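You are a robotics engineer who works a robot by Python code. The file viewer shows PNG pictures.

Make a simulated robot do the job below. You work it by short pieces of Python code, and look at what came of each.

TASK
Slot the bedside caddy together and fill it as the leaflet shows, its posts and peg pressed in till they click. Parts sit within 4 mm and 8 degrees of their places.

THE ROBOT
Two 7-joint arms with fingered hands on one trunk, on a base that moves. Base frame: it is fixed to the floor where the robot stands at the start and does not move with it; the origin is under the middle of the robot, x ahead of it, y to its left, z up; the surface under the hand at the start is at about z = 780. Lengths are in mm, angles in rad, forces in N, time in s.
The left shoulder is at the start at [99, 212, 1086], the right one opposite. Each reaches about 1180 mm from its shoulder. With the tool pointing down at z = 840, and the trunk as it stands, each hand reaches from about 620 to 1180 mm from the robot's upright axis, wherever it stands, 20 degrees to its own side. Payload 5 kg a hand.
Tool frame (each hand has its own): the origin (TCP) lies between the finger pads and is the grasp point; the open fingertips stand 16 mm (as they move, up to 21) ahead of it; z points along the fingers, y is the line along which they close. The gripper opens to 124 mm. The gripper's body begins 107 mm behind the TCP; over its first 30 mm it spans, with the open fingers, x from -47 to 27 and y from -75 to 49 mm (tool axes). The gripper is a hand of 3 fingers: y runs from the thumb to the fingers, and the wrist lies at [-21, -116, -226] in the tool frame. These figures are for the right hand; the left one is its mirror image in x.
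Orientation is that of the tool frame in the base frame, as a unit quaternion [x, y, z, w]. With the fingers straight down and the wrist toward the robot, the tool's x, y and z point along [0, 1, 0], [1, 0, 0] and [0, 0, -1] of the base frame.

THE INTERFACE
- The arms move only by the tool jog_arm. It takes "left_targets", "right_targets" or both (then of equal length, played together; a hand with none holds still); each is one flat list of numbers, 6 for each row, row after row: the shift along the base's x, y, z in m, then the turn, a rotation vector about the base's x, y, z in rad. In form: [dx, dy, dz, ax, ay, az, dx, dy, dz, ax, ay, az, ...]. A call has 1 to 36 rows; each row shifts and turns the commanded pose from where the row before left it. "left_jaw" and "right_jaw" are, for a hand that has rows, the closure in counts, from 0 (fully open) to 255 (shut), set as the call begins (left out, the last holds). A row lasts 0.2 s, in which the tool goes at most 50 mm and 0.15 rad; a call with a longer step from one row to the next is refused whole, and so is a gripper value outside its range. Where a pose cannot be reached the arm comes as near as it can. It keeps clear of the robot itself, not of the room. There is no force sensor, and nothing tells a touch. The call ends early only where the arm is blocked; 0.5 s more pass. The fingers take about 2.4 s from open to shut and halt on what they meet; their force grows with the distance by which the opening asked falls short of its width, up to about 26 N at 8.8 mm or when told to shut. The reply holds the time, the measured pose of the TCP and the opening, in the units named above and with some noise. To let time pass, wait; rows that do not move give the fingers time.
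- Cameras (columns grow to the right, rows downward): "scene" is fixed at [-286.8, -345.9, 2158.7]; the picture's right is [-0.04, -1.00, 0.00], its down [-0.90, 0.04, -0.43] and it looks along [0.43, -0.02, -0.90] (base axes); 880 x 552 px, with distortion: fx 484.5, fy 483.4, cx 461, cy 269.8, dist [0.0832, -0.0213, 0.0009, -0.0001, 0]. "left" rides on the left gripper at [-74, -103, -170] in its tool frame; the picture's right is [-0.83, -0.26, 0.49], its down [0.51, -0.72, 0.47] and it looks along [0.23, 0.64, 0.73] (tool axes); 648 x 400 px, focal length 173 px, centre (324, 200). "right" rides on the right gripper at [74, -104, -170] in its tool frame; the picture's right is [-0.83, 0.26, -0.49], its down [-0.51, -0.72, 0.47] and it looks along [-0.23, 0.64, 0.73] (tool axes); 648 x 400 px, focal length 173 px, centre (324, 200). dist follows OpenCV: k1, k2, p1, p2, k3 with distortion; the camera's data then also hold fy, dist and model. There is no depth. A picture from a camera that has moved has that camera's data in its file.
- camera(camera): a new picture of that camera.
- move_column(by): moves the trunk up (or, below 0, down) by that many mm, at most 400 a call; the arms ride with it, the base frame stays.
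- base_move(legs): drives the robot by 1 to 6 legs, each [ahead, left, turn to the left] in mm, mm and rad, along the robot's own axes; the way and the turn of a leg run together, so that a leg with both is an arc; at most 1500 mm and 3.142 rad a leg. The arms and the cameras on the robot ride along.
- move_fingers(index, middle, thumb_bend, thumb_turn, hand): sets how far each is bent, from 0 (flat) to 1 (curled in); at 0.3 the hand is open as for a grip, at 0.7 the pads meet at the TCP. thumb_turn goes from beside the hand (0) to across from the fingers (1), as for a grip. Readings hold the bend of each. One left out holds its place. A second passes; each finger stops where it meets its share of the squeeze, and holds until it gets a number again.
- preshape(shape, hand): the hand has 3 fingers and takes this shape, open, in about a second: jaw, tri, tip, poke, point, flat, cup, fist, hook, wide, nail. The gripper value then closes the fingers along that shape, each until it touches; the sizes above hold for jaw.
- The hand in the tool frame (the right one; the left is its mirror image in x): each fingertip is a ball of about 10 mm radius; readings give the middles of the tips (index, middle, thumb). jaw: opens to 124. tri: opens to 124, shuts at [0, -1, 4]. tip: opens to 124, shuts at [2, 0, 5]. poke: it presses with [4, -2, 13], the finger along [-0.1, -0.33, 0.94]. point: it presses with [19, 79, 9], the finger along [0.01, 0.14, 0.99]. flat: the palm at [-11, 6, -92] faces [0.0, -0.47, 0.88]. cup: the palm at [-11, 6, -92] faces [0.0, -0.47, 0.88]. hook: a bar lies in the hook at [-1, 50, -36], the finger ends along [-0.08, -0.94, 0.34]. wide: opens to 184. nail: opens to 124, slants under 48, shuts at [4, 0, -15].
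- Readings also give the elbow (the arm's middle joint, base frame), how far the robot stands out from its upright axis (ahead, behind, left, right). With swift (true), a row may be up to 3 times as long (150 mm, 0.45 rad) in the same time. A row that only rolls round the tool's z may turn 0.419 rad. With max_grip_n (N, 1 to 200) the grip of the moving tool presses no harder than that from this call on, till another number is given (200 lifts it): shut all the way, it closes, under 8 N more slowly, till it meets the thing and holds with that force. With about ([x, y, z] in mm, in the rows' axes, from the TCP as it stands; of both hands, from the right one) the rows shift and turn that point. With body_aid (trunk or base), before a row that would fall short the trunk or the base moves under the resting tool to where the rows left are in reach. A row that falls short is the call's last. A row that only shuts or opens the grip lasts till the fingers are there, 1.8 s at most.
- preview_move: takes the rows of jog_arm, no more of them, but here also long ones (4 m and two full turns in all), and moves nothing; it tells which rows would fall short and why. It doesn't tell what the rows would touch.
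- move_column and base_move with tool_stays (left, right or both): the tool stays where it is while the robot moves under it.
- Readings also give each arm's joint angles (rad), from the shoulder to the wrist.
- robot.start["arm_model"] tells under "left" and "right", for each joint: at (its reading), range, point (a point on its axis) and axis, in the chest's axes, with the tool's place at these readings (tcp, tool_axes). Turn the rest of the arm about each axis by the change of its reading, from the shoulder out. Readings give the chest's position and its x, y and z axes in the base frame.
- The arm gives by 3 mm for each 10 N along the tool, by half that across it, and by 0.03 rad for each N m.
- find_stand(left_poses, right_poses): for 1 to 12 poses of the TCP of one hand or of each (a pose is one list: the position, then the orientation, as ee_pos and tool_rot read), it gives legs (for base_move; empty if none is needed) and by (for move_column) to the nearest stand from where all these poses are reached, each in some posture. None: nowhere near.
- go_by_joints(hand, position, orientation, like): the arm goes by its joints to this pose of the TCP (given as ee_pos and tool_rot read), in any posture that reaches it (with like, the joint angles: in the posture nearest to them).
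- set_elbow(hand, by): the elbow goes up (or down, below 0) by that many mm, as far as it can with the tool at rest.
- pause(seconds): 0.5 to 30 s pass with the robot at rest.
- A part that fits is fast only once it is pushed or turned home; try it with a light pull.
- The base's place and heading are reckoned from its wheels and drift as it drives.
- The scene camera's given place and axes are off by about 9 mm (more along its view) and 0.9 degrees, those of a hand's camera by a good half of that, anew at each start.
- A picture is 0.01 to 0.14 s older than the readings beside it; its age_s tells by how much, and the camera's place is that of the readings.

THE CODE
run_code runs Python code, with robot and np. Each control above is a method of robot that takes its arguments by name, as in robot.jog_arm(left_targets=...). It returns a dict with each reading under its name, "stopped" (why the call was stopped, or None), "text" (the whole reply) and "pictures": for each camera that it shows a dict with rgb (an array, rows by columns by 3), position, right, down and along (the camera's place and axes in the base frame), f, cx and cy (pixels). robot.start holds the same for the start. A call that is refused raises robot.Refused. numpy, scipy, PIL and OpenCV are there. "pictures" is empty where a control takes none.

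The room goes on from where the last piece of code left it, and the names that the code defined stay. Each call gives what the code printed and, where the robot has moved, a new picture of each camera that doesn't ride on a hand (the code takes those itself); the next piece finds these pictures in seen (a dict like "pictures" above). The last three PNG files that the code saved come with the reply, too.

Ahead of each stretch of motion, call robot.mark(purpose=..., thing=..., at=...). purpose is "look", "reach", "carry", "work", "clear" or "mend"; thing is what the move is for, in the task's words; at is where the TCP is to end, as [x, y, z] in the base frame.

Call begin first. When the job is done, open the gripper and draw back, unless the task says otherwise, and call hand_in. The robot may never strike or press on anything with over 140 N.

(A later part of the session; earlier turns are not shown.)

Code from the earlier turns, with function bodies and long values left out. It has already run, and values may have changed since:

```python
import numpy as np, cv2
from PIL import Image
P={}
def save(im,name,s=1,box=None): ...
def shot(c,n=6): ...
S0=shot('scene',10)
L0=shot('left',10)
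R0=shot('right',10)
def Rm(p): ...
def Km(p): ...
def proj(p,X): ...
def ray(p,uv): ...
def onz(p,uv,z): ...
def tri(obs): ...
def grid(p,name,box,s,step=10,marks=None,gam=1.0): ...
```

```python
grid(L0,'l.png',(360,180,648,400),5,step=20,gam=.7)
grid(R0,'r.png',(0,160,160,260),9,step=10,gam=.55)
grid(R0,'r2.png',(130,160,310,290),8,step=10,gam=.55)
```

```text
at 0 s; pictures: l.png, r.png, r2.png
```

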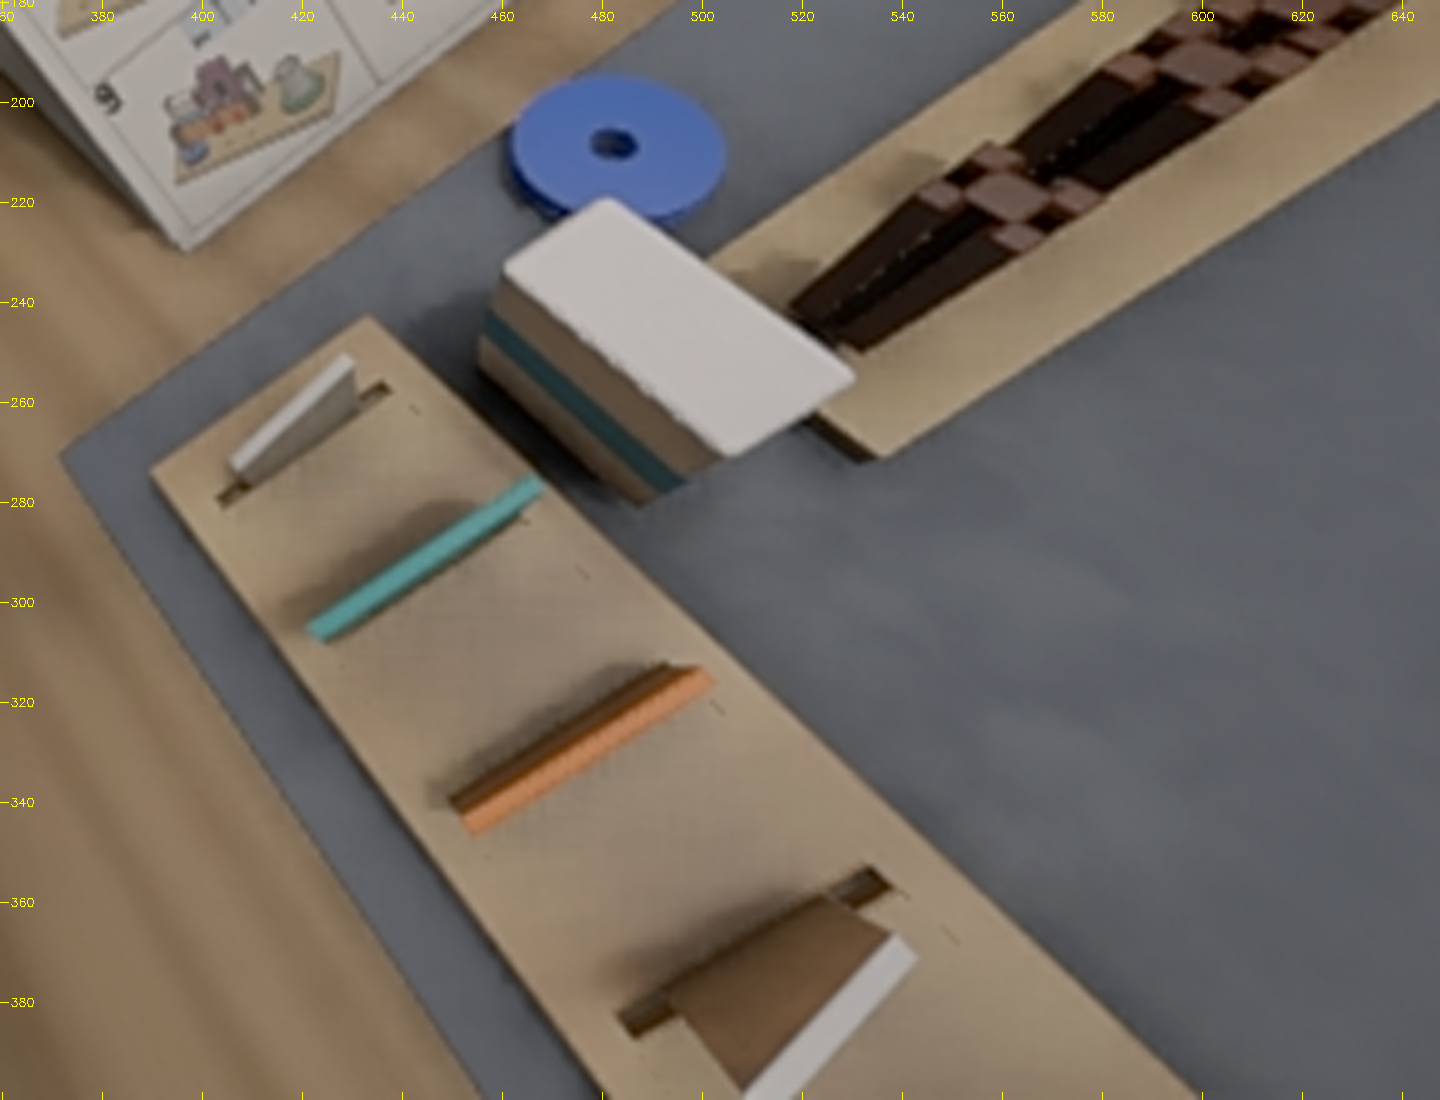

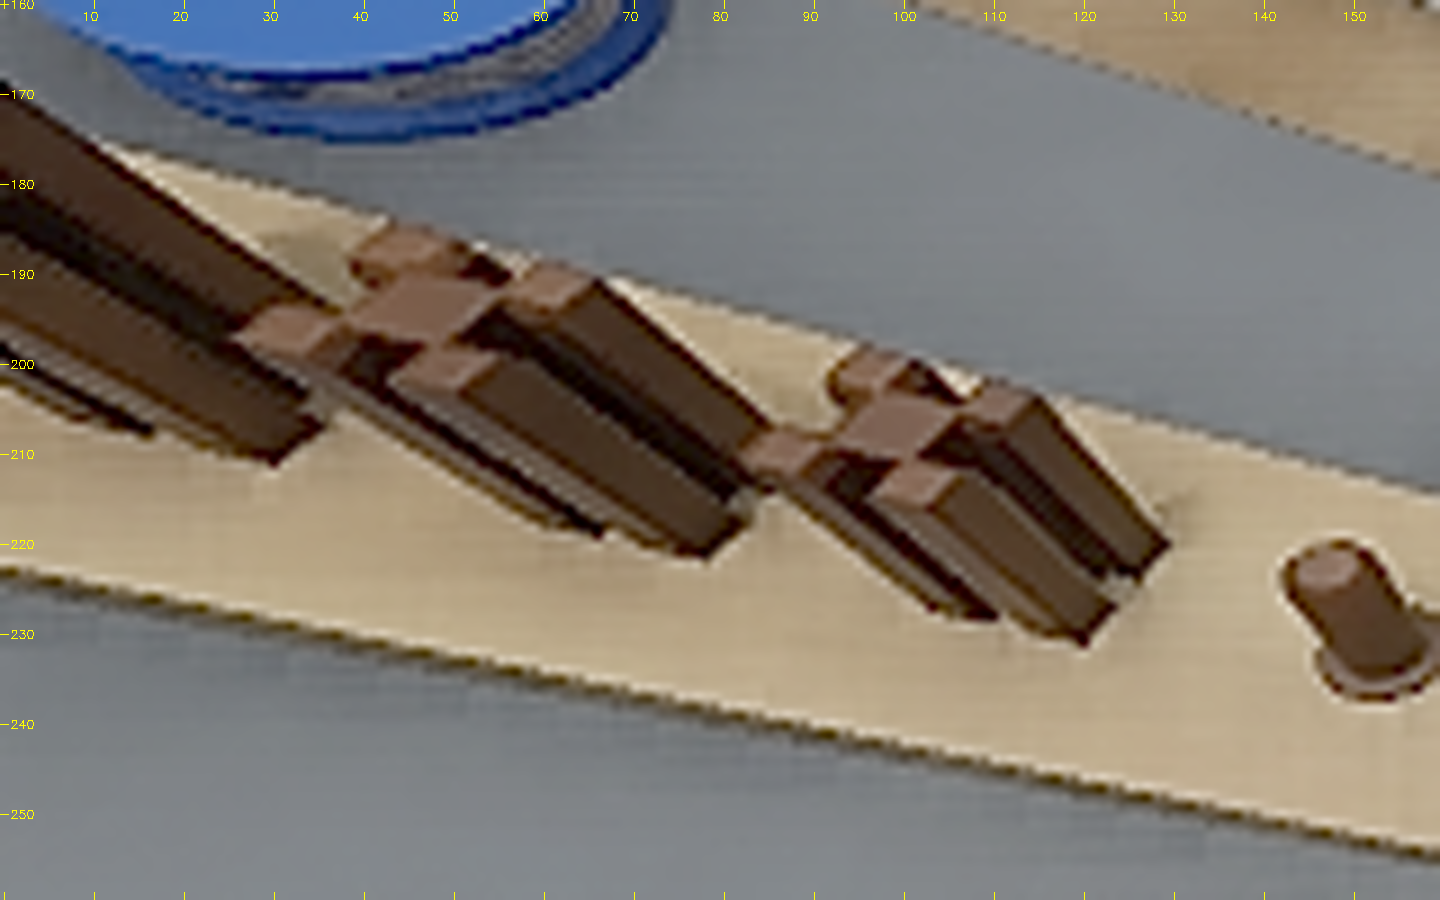

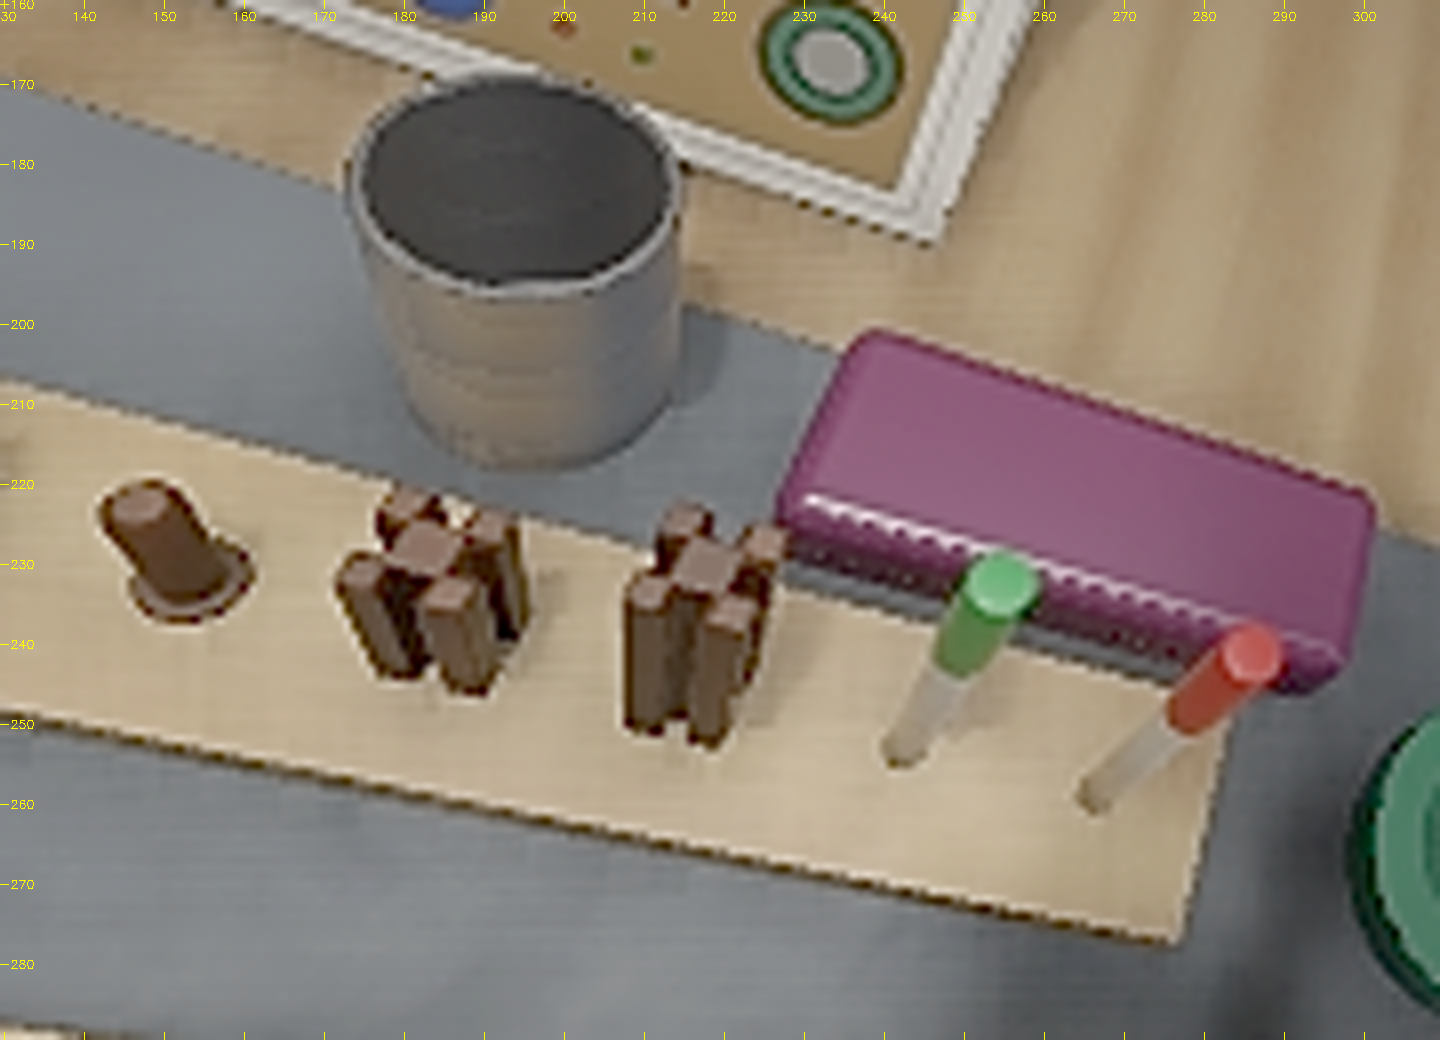

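```python
np.set_printoptions(precision=1,suppress=True,linewidth=160)
def u(X,Y,box,s): return np.array([box[0]+(X+.5)/s-.5, box[1]+(Y+.5)/s-.5])
sA=lambda X,Y:u(X,Y,(150,150),8); sB=lambda X,Y:u(X,Y,(280,140),8); sL=lambda X,Y:u(X,Y,(135,60),8)
rA=lambda X,Y:u(X,Y,(0,130),4); lA=lambda X,Y:u(X,Y,(360,180),5); rB=lambda X,Y:u(X,Y,(130,160),8); rL=lambda X,Y:u(X,Y,(0,0),5); lL=lambda X,Y:u(X,Y,(300,0),5)
obs0={
'hBR':[(S0,sB(568,580)),(R0,rA(968,743))],
'hFR':[(S0,sB(591,702)),(R0,rA(910,935))],
'bFarR':[(S0,sB(997,463)),(R0,rA(1333,742))],
'rackNR':[(S0,sB(655,430)),(R0,rB(1180,940))],
'gtop':[(S0,sB(386,221)),(R0,rB(1001,585))],
'cuptop':[(S0,sB(107,200)),(R0,rB(515,183)),],
'leafBR':[(S0,sL(1484,800)),(R0,rL(1238,950)),(L0,lL(1326,495))],
'leafTR':[(S0,sL(1245,55)),(R0,rL(1484,266))],
'leafTL':[(S0,sL(50,241)),(L0,lL(37,577))],
'leafBL':[(S0,sL(452,1000)),(L0,lL(487,1152))],
'fa_blue':[(S0,sL(1143,802)),(R0,rL(927,786)),(L0,lL(1020,667))],
'fa_cup':[(S0,sL(1352,722)),(R0,rL(1169,837)),(L0,lL(1208,467))],
'fa_red':[(S0,sL(1213,792)),(R0,rL(1002,817)),(L0,lL(1080,622))],
'reel':[(S0,sA(662,326)),(R0,rA(143,90)),(L0,lA(614,144))],
'rackNL':[(S0,sA(583,553)),(L0,lA(880,457))],
'matFL':[(S0,sA(62,396)),(L0,lA(59,457))],
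'p1':[(S0,sA(558,351)),(L0,lA(1008,197))],
'p2':[(S0,sA(692,326)),(L0,lA(1203,63))],
'p3':[(S0,sA(851,346)),(R0,rA(188,258))],
'p4':[(S0,sA(976,321)),(R0,rA(398,307))],
'peg':[(S0,sB(73,407)),(R0,rB(138,503))],
'p5':[(S0,sB(184,361)),(R0,rB(425,548))],
'p6':[(S0,sB(286,296)),(R0,rB(704,565))],
'teal1L':[(S0,sA(56,458)),(L0,lA(316,633))],
'teal1R':[(S0,sA(252,421)),(L0,lA(539,482))],
'or1L':[(S0,sA(97,607)),(L0,lA(468,826))],
'or1R':[(S0,sA(294,571)),(L0,lA(708,675))],
'w1L':[(S0,sA(130,390)),(L0,lA(235,468))],
'w1R':[(S0,sA(220,323)),(L0,lA(349,358))],
'w2R':[(S0,sA(267,683)),(L0,lA(906,945))],
'boxFL':[(S0,sA(326,288)),(L0,lA(503,266))],
'boxFR':[(S0,sA(418,278)),(L0,lA(607,196))],
'boxNR':[(S0,sA(418,405)),(L0,lA(858,376))],
'boxNL':[(S0,sA(324,418)),(L0,lA(731,458))],
}
for k,o in obs0.items(): print(k,*tri(o))
```

```text
hBR [548.6 -37.6 852.7] [array([ 1.5, -1. ]), array([-4.2,  1.1])]
hFR [496.3 -48.7 846.7] [array([ 1.8, -1. ]), array([-5.4,  1.8])]
bFarR [ 599.9 -199.9  844.6] [array([ 0.1, -0.2]), array([-0.3,  0.2])]
rackNR [616.3 -66.2 854. ] [array([ 0.6, -0.7]), array([-1.7,  0.7])]
gtop [615.5   5.6 991.9] [array([ 0.7, -0.6]), array([-2.6,  0.6])]
cuptop [670.7 121.7 928.6] [array([3.7, 1.2]), array([-6.7, -6.1])]
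leafBR [778.1  81.8 804.9] [array([2.9, 2.9]), array([-3.5, -3. ]), array([-0.7, -4.1])]
leafTR [ 958.4  123.9 1044.1] [array([ 2.4, -0. ]), array([-3., -3.])]
leafTL [ 831.9  519.5 1064.7] [array([4.8, 3.9]), array([-8.1, -3.5])]
leafBL [676.9 482.3 834.2] [array([-0.2,  0.4]), array([-0.1, -0.7])]
fa_blue [762.8 213.3 826.5] [array([3.4, 3.2]), array([-4.2, -4.6]), array([-2. , -2.6])]
fa_cup [789.9 126.7 842.1] [array([3.1, 3.1]), array([-3.3, -3.7]), array([-1.4, -3.2])]
fa_red [768.2 186.  825.3] [array([3.3, 3.2]), array([-3.9, -4.3]), array([-1.7, -2.7])]
reel [649.2 343.9 823.6] [array([3.5, 2.6]), array([-7.6, -7.4]), array([-1.6, -0.9])]
rackNL [543.6 362.8 838. ] [array([-0.1,  0.1]), array([-0.1, -0.4])]
matFL [621.  563.4 845.4] [array([ 1.1, -0.9]), array([-0.5,  2.2])]
p1 [576.1 340.2 923.4] [array([-0.4,  0.8]), array([-0.7, -2.5])]
p2 [586.2 295.  920.6] [array([-0.4,  1.3]), array([-1.4, -3.8])]
p3 [597.4 240.9 881.5] [array([3.8, 2.6]), array([ -8.6, -10. ])]
p4 [604.9 192.  888.4] [array([3.9, 2. ]), array([-8.6, -8.2])]
peg [608.9 143.  881.9] [array([3.8, 0.9]), array([-8.5, -5.3])]
p5 [611.5  94.1 911.1] [array([3.2, 0.1]), array([-7.9, -3.2])]
p6 [613.7  48.3 950.9] [array([ 2.1, -0.6]), array([-6.2, -0.9])]
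teal1L [544.5 510.  916.6] [array([ 1.3, -0.8]), array([-0.8,  3.6])]
teal1R [557.8 447.5 915.4] [array([ 0.3, -0.3]), array([0. , 1.2])]
or1L [501.9 504.3 882. ] [array([ 1.8, -1. ]), array([-1.2,  5. ])]
or1R [514.7 440.1 881.5] [array([ 0.8, -0.7]), array([-0.1,  3. ])]
w1L [587.8 506.8 894.5] [array([ 0.5, -0.5]), array([-0.2,  1.6])]
w1R [597.8 465.3 919.3] [array([-0.,  0.]), array([-0., -0.])]
w2R [469.1 442.4 877.4] [array([ 1.1, -0.7]), array([-0.2,  4.2])]
boxFL [602.  423.9 930.4] [array([-0.4,  0.7]), array([-0.3, -2. ])]
boxFR [608.1 394.3 926.2] [array([-0.4,  0.9]), array([-0.5, -2.4])]
boxNR [555.9 386.3 922.9] [array([-0.2,  0.2]), array([-0.2, -0.9])]
boxNL [549.9 416.3 926.1] [array([ 0., -0.]), array([0., 0.])]
at 0 s; pictures: none, as the robot has not moved
```

```python
from scipy.optimize import least_squares
from scipy.spatial.transform import Rotation as Rot
CAL={'scene':np.zeros(6),'left':np.zeros(6),'right':np.zeros(6)}
def cc(p,cal=None):
    c=(cal or CAL)[p['cam']]; R=Rm(p)
    R2=Rot.from_rotvec(c[:3]).as_matrix()@R
    q=dict(p); q['right'],q['down'],q['along']=R2; q['position']=p['position']+c[3:]@R
    return q
def BA(obs,sig=0.5,extra=None):
    names=list(obs); X0=np.array([tri([(cc(p),uv) for p,uv in obs[k]])[0] for k in names])
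    def unpack(x): return {'scene':x[:6],'left':x[6:12],'right':x[12:18]},x[18:].reshape(-1,3)
    def f(x):
        cal,X=unpack(x); r=[]; cache={}
        for k,Xi in zip(names,X):
            for p,uv in obs[k]:
                if id(p) not in cache: cache[id(p)]=cc(p,cal)
                r+=list((proj(cache[id(p)],Xi)-uv)/sig)
        r+=list(cal['scene']/np.array([.012]*3+[7,7,12]))
        for c in('left','right'): r+=list(cal[c]/np.array([.006]*3+[3.5]*3))
        if extra: r+=list(extra(dict(zip(names,X))))
        return np.array(r)
    x0=np.r_[CAL['scene'],CAL['left'],CAL['right'],X0.ravel()]
    s=least_squares(f,x0,x_scale=np.r_[([.01]*3+[5]*3)*3,np.ones(X0.size)*5],loss='soft_l1',f_scale=2)
    cal,X=unpack(s.x); return cal,dict(zip(names,X))
cal,X=BA(obs0)
for k,v in cal.items(): print(k,np.degrees(v[:3]).round(2).tolist(),v[3:])
for k in X: print(k,X[k],[ (proj(cc(p,cal),X[k])-uv).round(1) for p,uv in obs0[k]])
```

```text
scene [0.2, -0.67, 0.16] [1.  4.6 2.6]
left [0.16, 0.01, 0.44] [-0.7 -0.7 -3. ]
right [0.34, -0.09, -0.31] [-1.  -0.7  2.8]
hBR [553.1 -46.1 817.4] [array([ 0.1, -0.1]), array([-0.1,  0. ])]
hFR [496.3 -57.6 817.4] [array([ 0.1, -0. ]), array([-0., -0.])]
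bFarR [ 604.4 -216.   815.4] [array([-0.,  0.]), array([ 0., -0.])]
rackNR [628.1 -76.7 811.6] [array([ 0.2, -0.2]), array([-0.1,  0. ])]
gtop [640.    3.8 935.7] [array([-0.1,  0.1]), array([ 0.1, -0. ])]
cuptop [686.3 124.1 891.9] [array([0.1, 0. ]), array([-0., -0.])]
leafBR [781.3  72.  793.9] [array([ 0.1, -0. ]), array([-0.2,  0.3]), array([-0.1, -0.2])]
leafTR [ 928.1  105.6 1051. ] [array([-0.1,  0. ]), array([0., 0.])]
leafTL [ 833.9  513.4 1053.4] [array([0., 0.]), array([-0., -0.])]
leafBL [693.5 480.7 787.6] [array([ 0.1, -0.2]), array([0. , 0.2])]
fa_blue [765.1 204.6 816.5] [array([0.1, 0.1]), array([-0.1,  0.1]), array([-0.1, -0.1])]
fa_cup [792.6 117.6 832.7] [array([-0.1, -0.1]), array([ 0.1, -0.1]), array([0.1, 0.2])]
fa_red [770.5 177.2 815.3] [array([0. , 0.1]), array([-0. , -0.1]), array([-0., -0.])]
reel [650.1 336.5 813.6] [array([-0.6, -0.3]), array([0.1, 0.1]), array([0.1, 0.2])]
rackNL [543.3 349.9 811.7] [array([-0.1,  0.2]), array([ 0. , -0.1])]
matFL [636.3 571.  791.6] [array([ 0.1, -0.2]), array([-0.1,  0.1])]
p1 [577.2 325.6 901.4] [array([ 0. , -0.1]), array([0., 0.])]
p2 [586.8 279.1 901.2] [array([-0. ,  0.1]), array([-0., -0.])]
p3 [595.8 232.1 872.4] [array([0.3, 0.2]), array([-0. , -0.1])]
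p4 [605.6 186.2 873.9] [array([0.2, 0.1]), array([-0. , -0.1])]
peg [614.6 141.6 855.5] [array([0.1, 0. ]), array([-0., -0.])]
p5 [623.2  95.4 872.7] [array([-0.2,  0. ]), array([0.1, 0. ])]
p6 [633.3  50.6 899.2] [array([-0.3,  0.1]), array([0.1, 0. ])]
teal1L [547.3 507.6 881.2] [array([-0.,  0.]), array([ 0., -0.])]
teal1R [560.4 439.4 884.3] [array([ 0.1, -0.1]), array([-0. ,  0.1])]
or1L [500.5 499.1 851.9] [array([ 0., -0.]), array([-0.,  0.])]
or1R [513.9 430.6 853.7] [array([ 0.2, -0.3]), array([-0. ,  0.1])]
w1L [596. 506. 853.] [array([-0. ,  0.1]), array([ 0., -0.])]
w1R [605.6 460.  882.8] [array([ 0. , -0.1]), array([-0.,  0.])]
w2R [464.6 432.6 852.7] [array([-0.2,  0.2]), array([ 0. , -0.1])]
boxFL [607.6 414.8 899.4] [array([-0.1,  0.3]), array([-0. , -0.1])]
boxFR [613.1 383.  898.4] [array([-0.,  0.]), array([-0., -0.])]
boxNR [556.5 373.7 897.9] [array([ 0., -0.]), array([-0.,  0.])]
boxNL [550.6 405.6 898.8] [array([-0.1,  0.1]), array([ 0., -0.])]
at 0 s; pictures: none, as the robot has not moved
```

```python
CAL=cal; X0=X
rs=[robot.camera(camera='right') for i in range(8)]
print(rs[0].keys())
for r in rs: print(r.get('right_ee_pos'),r.get('right_tool_rot'),r['pictures']['right']['position'].tolist(),r['pictures']['right']['along'].tolist(),r.get('t'))
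print(rs[0]['text'])
TH=np.radians(11.5)
def KR(th=None):
    th=TH if th is None else th
    return np.array([[np.cos(th),-np.sin(th),0],[np.sin(th),np.cos(th),0],[0,0,1]])
for k in X0: print(k,X0[k]@KR())
Sc=cc(S0)
for n,uv,z in [('penG',sB(590,833),817),('penR',sB(459,858),817),('pegH',sB(266,890),817),('ring',sB(867,671),817),('bNR',sB(1079,820),817),('dish',sB(852,305),810),('caseFL',sB(308,213),825),('caseFR',sB(662,152),825),('caseNR',sB(680,250),825),('w3R',sA(224,993),883),('w3L',sA(132,1060),853),('teal2L',sA(50,910),883),('teal2R',sA(258,868),883),('tableedge',sB(400,1135),787)]:
    print(n,onz(Sc,uv,z)@KR())
Rc=cc(R0)
for n,uv,z in [('hBL',rA(452,688),817),('hBM',rA(740,718),817),('hFL',rA(288,925),817),('hFM',rA(641,930),817),('bFL',rA(415,620),817)]:
    print(n,onz(Rc,uv,z)@KR())
```

```text
dict_keys(['stopped', 'text', 'taken', 'pictures'])
None None [542.1, 2.6, 1182.9] [0.6421, -0.2315, -0.7308] None
None None [542.1, 2.6, 1182.9] [0.6421, -0.2315, -0.7308] None
None None [542.1, 2.6, 1182.9] [0.6421, -0.2315, -0.7308] None
None None [542.1, 2.6, 1182.9] [0.6421, -0.2315, -0.7308] None
None None [542.1, 2.6, 1182.9] [0.6421, -0.2315, -0.7308] None
None None [542.1, 2.6, 1182.9] [0.6421, -0.2315, -0.7308] None
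None None [542.1, 2.6, 1182.9] [0.6421, -0.2315, -0.7308] None
None None [542.1, 2.6, 1182.9] [0.6421, -0.2315, -0.7308] None
taken
hBR [ 532.9 -155.4  817.4]
hFR [ 474.9 -155.4  817.4]
bFarR [ 549.2 -332.1  815.4]
rackNR [ 600.2 -200.4  811.6]
gtop [ 627.9 -123.8  935.7]
cuptop [697.3 -15.2 891.9]
leafBR [779.9 -85.2 793.9]
leafTR [ 930.5  -81.6 1051. ]
leafTL [ 919.5  336.9 1053.4]
leafBL [775.4 332.7 787.6]
fa_blue [790.5  48.  816.5]
fa_cup [800.2 -42.8 832.7]
fa_red [790.4  20.  815.3]
reel [704.2 200.1 813.6]
rackNL [602.2 234.6 811.7]
matFL [737.4 432.7 791.6]
p1 [630.5 204.  901.4]
p2 [630.6 156.5 901.2]
p3 [630.1 108.6 872.4]
p4 [630.6  61.8 873.9]
peg [630.5  16.2 855.5]
p5 [629.7 -30.7 872.7]
p6 [630.7 -76.6 899.2]
teal1L [637.5 388.3 881.2]
teal1R [636.8 318.8 884.3]
or1L [590.  389.3 851.9]
or1R [589.4 319.5 853.7]
w1L [684.9 377.  853. ]
w1R [685.2 330.  882.8]
w2R [541.6 331.3 852.7]
boxFL [678.1 285.3 899.4]
boxFR [677.2 253.1 898.4]
boxNR [619.9 255.2 897.9]
boxNL [620.4 287.7 898.8]
penG [ 417.  -145.8  817. ]
penR [417.8 -95.5 817. ]
pegH [421.1 -22.7 817. ]
ring [ 463.8 -262.9  817. ]
bNR [ 378.2 -330.8  817. ]
dish [ 643.6 -289.1  810. ]
caseFL [728.5 -79.5 825. ]
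caseFR [ 726.9 -226.   825. ]
caseNR [ 675.7 -225.   825. ]
w3R [397.3 332.2 883. ]
w3L [395.5 377.  853. ]
teal2L [444.2 388.4 883. ]
teal2R [444.8 320.7 883. ]
tableedge [321.2 -53.3 787. ]
hBL [533.2   7.  817. ]
hBM [533.3 -74.4 817. ]
hFL [475.9   7.1 817. ]
hFM [475.5 -74.5 817. ]
bFL [550.4  26.8 817. ]
at 0 s; pictures: none, as the robot has not moved
```

```python
AM=robot.start['arm_model']
def fk(hand,q,full=False):
    m=AM[hand]; R=np.eye(3); t=np.zeros(3); pts=[];axs=[]
    for i in range(7):
        a=np.array(m['axis'][i]);a=a/np.linalg.norm(a);p=np.array(m['point'][i])
        pts.append(R@p+t);axs.append(R@a)
        Ri=Rot.from_rotvec(a*(q[i]-m['at'][i])).as_matrix()
        t=t+R@(p-Ri@p); R=R@Ri
    P=R@np.array(m['tcp'])+t; Rt=R@np.array(m['tool_axes']).T
    return (P,Rt,np.array(pts),np.array(axs)) if full else (P,Rt)
def ik(hand,P,Rt,q0,it=150):
    q=np.array(q0,float); rg=np.array(AM[hand]['range']); mid=rg.mean(1); hw=(rg[:,1]-rg[:,0])/2
    for k in range(it):
        p,R,pts,ax=fk(hand,q,True)
        e=np.r_[(P-p)/300,Rot.from_matrix(Rt@R.T).as_rotvec()]
        J=np.r_[np.cross(ax,p-pts).T/300,ax.T]
        Ji=J.T@np.linalg.inv(J@J.T+1e-3*np.eye(6))
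        g=-((q-mid)/hw)**5/hw*0.15
        dq=Ji@e+(np.eye(7)-Ji@J)@g*(k<it-15)
        dq*=min(1,.3/max(abs(dq).max(),1e-9)); q=np.clip(q+dq,rg[:,0],rg[:,1])
    return q,np.linalg.norm(e[:3])*300,np.linalg.norm(e[3:]),np.minimum(q-rg[:,0],rg[:,1]-q)
DOWN=np.array([[0,1,0],[1,0,0],[0,0,-1.]]).T
def Rz(a): return Rot.from_rotvec([0,0,a]).as_matrix()
def Rx(a): return Rot.from_rotvec([a,0,0]).as_matrix()
def Ry(a): return Rot.from_rotvec([0,a,0]).as_matrix()
cp=np.array(robot.start['chest position']); cR=np.array(robot.start['chest axes']).T
tests={'p1':([630,204,890],0),'p6':([630,-77,890],0),'hFR':([475,-155,860],0),'hBL':([533,7,890],0),'peg':([421,-23,850],0),'dish':([644,-289,800],0),'reel':([704,200,805],0),
'w1':([685,355,860],0),'w3':([397,355,860],0),'w3hi':([397,355,960],0),'wL+':([504,7,870],90),'wR+':([504,-155,870],90),'wL-':([504,7,870],-90),'wR-':([504,-155,870],-90),'penhi':([417,-145,960],0)}
for (sa,sb) in [(-250,80),(-330,80),(-330,150),(-400,80)]:
  print('stand',sa,sb)
  for hand in ['right','left']:
    out=[]
    for k,(p,yaw) in tests.items():
        P=cR.T@(np.array(p)-[sa,sb,0]-cp); Rt=cR.T@Rz(np.radians(yaw))@DOWN
        q,ep,er,mg=ik(hand,P,Rt,AM[hand]['at'],80)
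        out.append(f"{k}:{mg.min():.2f}j{mg.argmin()+1}"+('X' if ep>2 or er>.02 else ''))
    print(' ',hand,' '.join(out))
```

```text
stand -250 80
  right p1:0.51j6 p6:0.57j6 hFR:0.39j4 hBL:0.47j6 peg:0.27j4 dish:0.81j6 reel:0.54j2 w1:0.25j2 w3:0.37j6 w3hi:0.36j6 wL+:0.63j6 wR+:0.54j6 wL-:0.17j6 wR-:0.12j6 penhi:0.27j4
  left p1:0.49j6 p6:0.46j6 hFR:0.35j6 hBL:0.38j6 peg:0.32j6 dish:0.06j2 reel:0.62j6 w1:0.62j6 w3:0.21j4 w3hi:0.24j4 wL+:0.16j6 wR+:0.05j6 wL-:0.64j6 wR-:0.54j2 penhi:0.35j6
stand -330 80
  right p1:0.53j2 p6:0.63j6 hFR:0.60j6 hBL:0.53j6 peg:0.48j4 dish:0.84j6 reel:0.39j2 w1:0.00j2X w3:0.41j6 w3hi:0.39j6 wL+:0.59j6 wR+:0.49j6 wL-:0.15j6 wR-:0.14j6 penhi:0.47j4
  left p1:0.55j6 p6:0.44j2 hFR:0.41j6 hBL:0.44j6 peg:0.36j6 dish:0.00j2X reel:0.73j6 w1:0.68j6 w3:0.41j4 w3hi:0.44j4 wL+:0.10j6 wR+:0.00j2X wL-:0.61j6 wR-:0.45j2 penhi:0.37j6
stand -330 150
  right p1:0.59j6 p6:0.66j6 hFR:0.64j4 hBL:0.55j6 peg:0.46j4 dish:0.88j6 reel:0.52j2 w1:0.24j2 w3:0.40j6 w3hi:0.39j6 wL+:0.55j6 wR+:0.45j6 wL-:0.15j6 wR-:0.13j6 penhi:0.50j4
  left p1:0.54j6 p6:0.30j2 hFR:0.32j2 hBL:0.44j6 peg:0.36j6 dish:0.05j2X reel:0.64j2 w1:0.66j6 w3:0.39j4 w3hi:0.42j6 wL+:0.06j6 wR+:0.00j4X wL-:0.61j2 wR-:0.31j2 penhi:0.37j2
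stand -400 80
  right p1:0.39j2 p6:0.71j6 hFR:0.64j6 hBL:0.58j6 peg:0.54j6 dish:0.90j6 reel:0.26j2X w1:0.13j2X w3:0.40j2 w3hi:0.39j2 wL+:0.54j6 wR+:0.44j6 wL-:0.12j6 wR-:0.13j6 penhi:0.51j6
  left p1:0.64j6 p6:0.30j2 hFR:0.40j2 hBL:0.51j6 peg:0.41j6 dish:0.10j2X reel:0.56j2 w1:0.76j4 w3:0.55j6 w3hi:0.48j6 wL+:0.02j6 wR+:0.00j2X wL-:0.58j6 wR-:0.30j2 penhi:0.40j6
at 0 s; pictures: none, as the robot has not moved
```

```python
T2={k:(p,Rz(np.radians(y))@DOWN) for k,(p,y) in tests.items()}
T2['casepick']=([702,-205,805],Rx(np.radians(45))@DOWN)
T2['caseplace']=([504,-115,940],Rz(np.pi/2)@Rx(-np.pi/2)@Rx(np.radians(45))@DOWN)
T2['caseplacehi']=([504,-115,1040],Rz(np.pi/2)@Rx(-np.pi/2)@Rx(np.radians(45))@DOWN)
T2['cup']=([697,-15,870],DOWN); T2['ring']=([464,-263,830],DOWN); T2['box']=([650,270,880],Rz(np.pi/2)@DOWN)
for (sa,sb) in [(-280,120),(-260,140)]:
    for k,(p,Rw) in T2.items():
        P_=cR.T@(np.array(p)-[sa,sb,0]-cp); Rt=cR.T@Rw
        q,ep,er,mg=ik('right',P_,Rt,AM['right']['at'],100)
        el=cR@fk('right',q,True)[2][3]+cp+[sa,sb,0]
        print(sa,sb,k,q.round(2).tolist(),f"{mg.min():.2f}j{mg.argmin()+1}",round(ep,1),el)
poses=[list(KR()@np.array(p))+list(Rot.from_matrix(KR()@Rw).as_quat()) for k,(p,Rw) in T2.items() if k in('p1','hFR','peg','dish','reel','w1','w3','wL+','wL-','casepick','caseplace')]
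print(robot.find_stand(right_poses=[[float(v) for v in p] for p in poses])['text'])
```

```text
-280 120 p1 [2.07, 0.28, -1.32, 1.4, 0.84, -1.46, 1.07] 0.55j6 0.0 [ 284.7 -187.8 1036.1]
-280 120 p6 [1.94, 0.71, -1.12, 1.59, 0.92, -1.38, 0.78] 0.63j6 0.0 [ 191.3 -380.  1003.1]
-280 120 hFR [1.77, 1.06, -1.04, 2.03, 0.94, -1.38, 0.89] 0.49j4 0.0 [  63.  -492.4  992.8]
-280 120 hBL [2.01, 0.73, -1.26, 1.87, 0.91, -1.48, 1.07] 0.53j6 0.0 [ 191.8 -384.6 1024.3]
-280 120 peg [1.92, 0.9, -1.27, 2.18, 0.86, -1.51, 1.21] 0.33j4 0.0 [ 130.7 -445.6 1006.7]
-280 120 dish [1.72, 0.89, -0.93, 1.42, 0.98, -1.16, 0.42] 0.85j6 0.0 [ 112.4 -446.   955.5]
-280 120 reel [1.95, 0.17, -1.24, 1.12, 0.72, -1.3, 0.92] 0.57j2 0.0 [ 283.  -138.6  981.1]
-280 120 w1 [2.09, -0.11, -1.34, 0.88, 0.79, -1.32, 1.0] 0.30j2 0.0 [ 287.6   -5.6 1042.8]
-280 120 w3 [2.25, 0.11, -1.62, 1.8, 0.96, -1.6, 1.69] 0.41j6 0.0 [ 296.6 -108.6 1106.5]
-280 120 w3hi [2.41, 0.11, -1.57, 1.78, 1.13, -1.61, 1.65] 0.39j6 0.0 [ 286.8 -109.3 1185.2]
-280 120 wL+ [1.88, 0.7, -1.06, 1.55, 1.77, -1.4, -0.79] 0.61j6 0.0 [ 189.8 -374.7  981.4]
-280 120 wR+ [1.86, 0.89, -1.02, 1.47, 1.88, -1.49, -1.03] 0.51j6 0.0 [ 129.9 -443.4  995. ]
-280 120 wL- [2.53, 0.37, -2.02, 1.58, 1.6, -1.83, 2.66] 0.17j6 0.0 [ 255.  -236.1 1220.6]
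-280 120 wR- [2.49, 0.68, -1.95, 1.68, 1.39, -1.88, 2.49] 0.13j6 0.0 [ 197.9 -366.9 1184.2]
-280 120 penhi [1.98, 1.12, -1.07, 2.16, 1.11, -1.51, 0.96] 0.36j4 0.0 [  52.7 -507.8 1052. ]
-280 120 casepick [1.58, 0.68, -0.58, 1.05, 1.53, -1.03, 0.2] 0.97j6 0.0 [ 147.6 -376.4  887.4]
-280 120 caseplace [1.73, 1.12, -0.93, 1.99, 1.5, -0.87, -1.06] 0.52j4 0.0 [  34.9 -510.  1001. ]
-280 120 caseplacehi [1.84, 1.07, -0.82, 1.96, 1.56, -1.06, -1.02] 0.56j4 0.0 [  64.1 -497.1 1019.5]
-280 120 cup [1.95, 0.52, -1.12, 1.34, 0.85, -1.34, 0.73] 0.67j6 0.0 [ 239.6 -299.7  994.6]
-280 120 ring [1.56, 1.22, -0.88, 1.98, 1.0, -1.23, 0.72] 0.53j4 0.0 [ -14.6 -530.1  990.8]
-280 120 box [2.07, 0.02, -1.11, 0.7, 1.66, -1.38, -0.96] 0.42j2 0.0 [ 294.5  -69.3 1039.9]
-260 140 p1 [2.07, 0.34, -1.33, 1.5, 0.85, -1.47, 1.11] 0.54j6 0.0 [ 298.1 -195.9 1036.7]
-260 140 p6 [1.93, 0.77, -1.11, 1.65, 0.93, -1.38, 0.79] 0.62j6 0.0 [ 193.1 -381.9 1002.7]
-260 140 hFR [1.72, 1.12, -1.0, 2.07, 0.96, -1.37, 0.88] 0.44j4 0.0 [  57.2 -487.6  995. ]
-260 140 hBL [1.99, 0.79, -1.25, 1.93, 0.92, -1.48, 1.08] 0.53j6 0.0 [ 194.1 -385.9 1023.9]
-260 140 peg [1.89, 0.96, -1.24, 2.24, 0.87, -1.51, 1.2] 0.28j4 0.0 [ 127.9 -444.2 1005.2]
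-260 140 dish [1.69, 0.95, -0.92, 1.46, 1.0, -1.15, 0.42] 0.85j6 0.0 [ 111.1 -443.3  957.5]
-260 140 reel [1.94, 0.24, -1.25, 1.23, 0.72, -1.33, 0.95] 0.64j2 0.0 [ 297.2 -150.7  975.1]
-260 140 w1 [2.08, -0.03, -1.34, 1.03, 0.79, -1.37, 1.05] 0.38j2 0.0 [ 312.2  -23.7 1035.6]
-260 140 w3 [2.26, 0.15, -1.63, 1.88, 0.98, -1.61, 1.74] 0.40j6 0.0 [ 315.2 -107.1 1114.9]
-260 140 w3hi [2.43, 0.15, -1.58, 1.86, 1.15, -1.62, 1.7] 0.39j6 0.0 [ 304.  -108.7 1192.8]
-260 140 wL+ [1.86, 0.76, -1.05, 1.61, 1.79, -1.4, -0.79] 0.61j6 0.0 [ 191.8 -376.4  979.9]
-260 140 wR+ [1.83, 0.94, -1.0, 1.52, 1.9, -1.5, -1.03] 0.51j6 0.0 [ 128.9 -441.   994.8]
-260 140 wL- [2.54, 0.43, -2.02, 1.66, 1.59, -1.84, 2.69] 0.17j6 0.0 [ 265.  -241.4 1223.1]
-260 140 wR- [2.49, 0.74, -1.94, 1.75, 1.37, -1.89, 2.5] 0.12j6 0.0 [ 200.8 -370.3 1180.5]
-260 140 penhi [1.93, 1.18, -1.02, 2.2, 1.13, -1.5, 0.94] 0.32j4 0.0 [  45.7 -501.7 1049.7]
-260 140 casepick [1.54, 0.73, -0.56, 1.1, 1.56, -1.04, 0.21] 0.97j6 0.0 [ 148.  -375.8  884.6]
-260 140 caseplace [1.7, 1.19, -0.91, 2.03, 1.54, -0.85, -1.09] 0.48j4 0.0 [  27.8 -504.3 1007.8]
-260 140 caseplacehi [1.8, 1.13, -0.79, 1.99, 1.6, -1.05, -1.04] 0.52j4 0.0 [  58.1 -492.2 1022.1]
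-260 140 cup [1.94, 0.58, -1.12, 1.42, 0.86, -1.35, 0.75] 0.66j6 0.0 [ 245.1 -306.   992.9]
-260 140 ring [1.51, 1.28, -0.83, 2.01, 1.03, -1.2, 0.7] 0.50j4 0.0 [ -21.9 -521.7 1001.1]
-260 140 box [2.04, 0.11, -1.12, 0.88, 1.66, -1.37, -0.89] 0.52j2 0.0 [ 312.8  -93.3 1025.1]
legs: [[0.0, 75.0, 0.0]]
by: 200.0
at 0 s; pictures: scene
```

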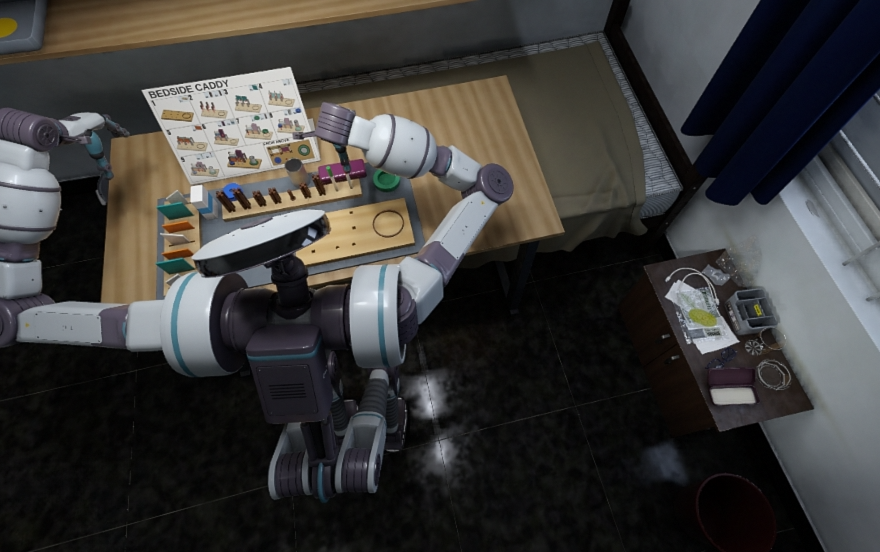

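```python
def show(r,keys=('t','stopped','right_ee_pos','right_tool_rot','right_opening','right_fingertips','right_joint angles')):
    print({k:r.get(k) for k in keys})
tgt=KR()@np.array([366,50,1012.])
robot.mark(purpose='reach',thing='posts of the bedside caddy',at=[float(v) for v in tgt])
leg=Rz(TH/2)@np.array([-282,118,0])
r=robot.base_move(legs=[[float(leg[0]),float(leg[1]),float(TH)]])
print(r['text']); LAST=r
S1=shot('scene',10);L1=shot('left',8);R1=shot('right',8)
save(S1,'s.png',4,(120,50,460,310)); save(L1,'l.png',2); save(R1,'r.png',2)
```

```text
t: 2.7
left_ee_pos: [229.9, 740.8, 1010.3]
left_tool_rot: [0.634, 0.774, 0.0, 0.0]
left_opening: 123.7
left_shape: jaw
left_bend: [0.3, 0.3, 0.3, 0.97]
left_fingertips: [[-9.7, 70.6, 4.0], [16.2, 71.8, 4.5], [-0.2, -72.0, 2.0]]
left_joint angles: [0.937, 1.33, 0.227, 1.918, 1.316, -1.536, 0.284]
left_elbow: [-257.0, 758.6, 996.2]
right_ee_pos: [359.8, 116.9, 1012.6]
right_tool_rot: [0.634, 0.773, 0.0, 0.001]
right_opening: 123.7
right_shape: jaw
right_bend: [0.3, 0.3, 0.3, 0.97]
right_fingertips: [[9.1, 71.1, 3.4], [-16.2, 72.7, 5.0], [-0.4, -72.0, 2.1]]
right_joint angles: [1.934, 0.614, -0.878, 2.225, 0.998, -2.011, 1.218]
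right_elbow: [292.2, -301.2, 998.7]
trunk travel left (down, up): [-275.0, 288.0]
robot x, y, heading: [-286.6, 62.2, 0.197]
stands out: [742.0, 297.0, 760.0, 557.0]
chest position: [-206.0, 75.1, 1098.1]
chest axes: [[0.7916, 0.1574, -0.5904], [-0.195, 0.9808, 0.0001], [0.579, 0.115, 0.8071]]
at 3 s; pictures: scene, s.png, l.png, r.png
```

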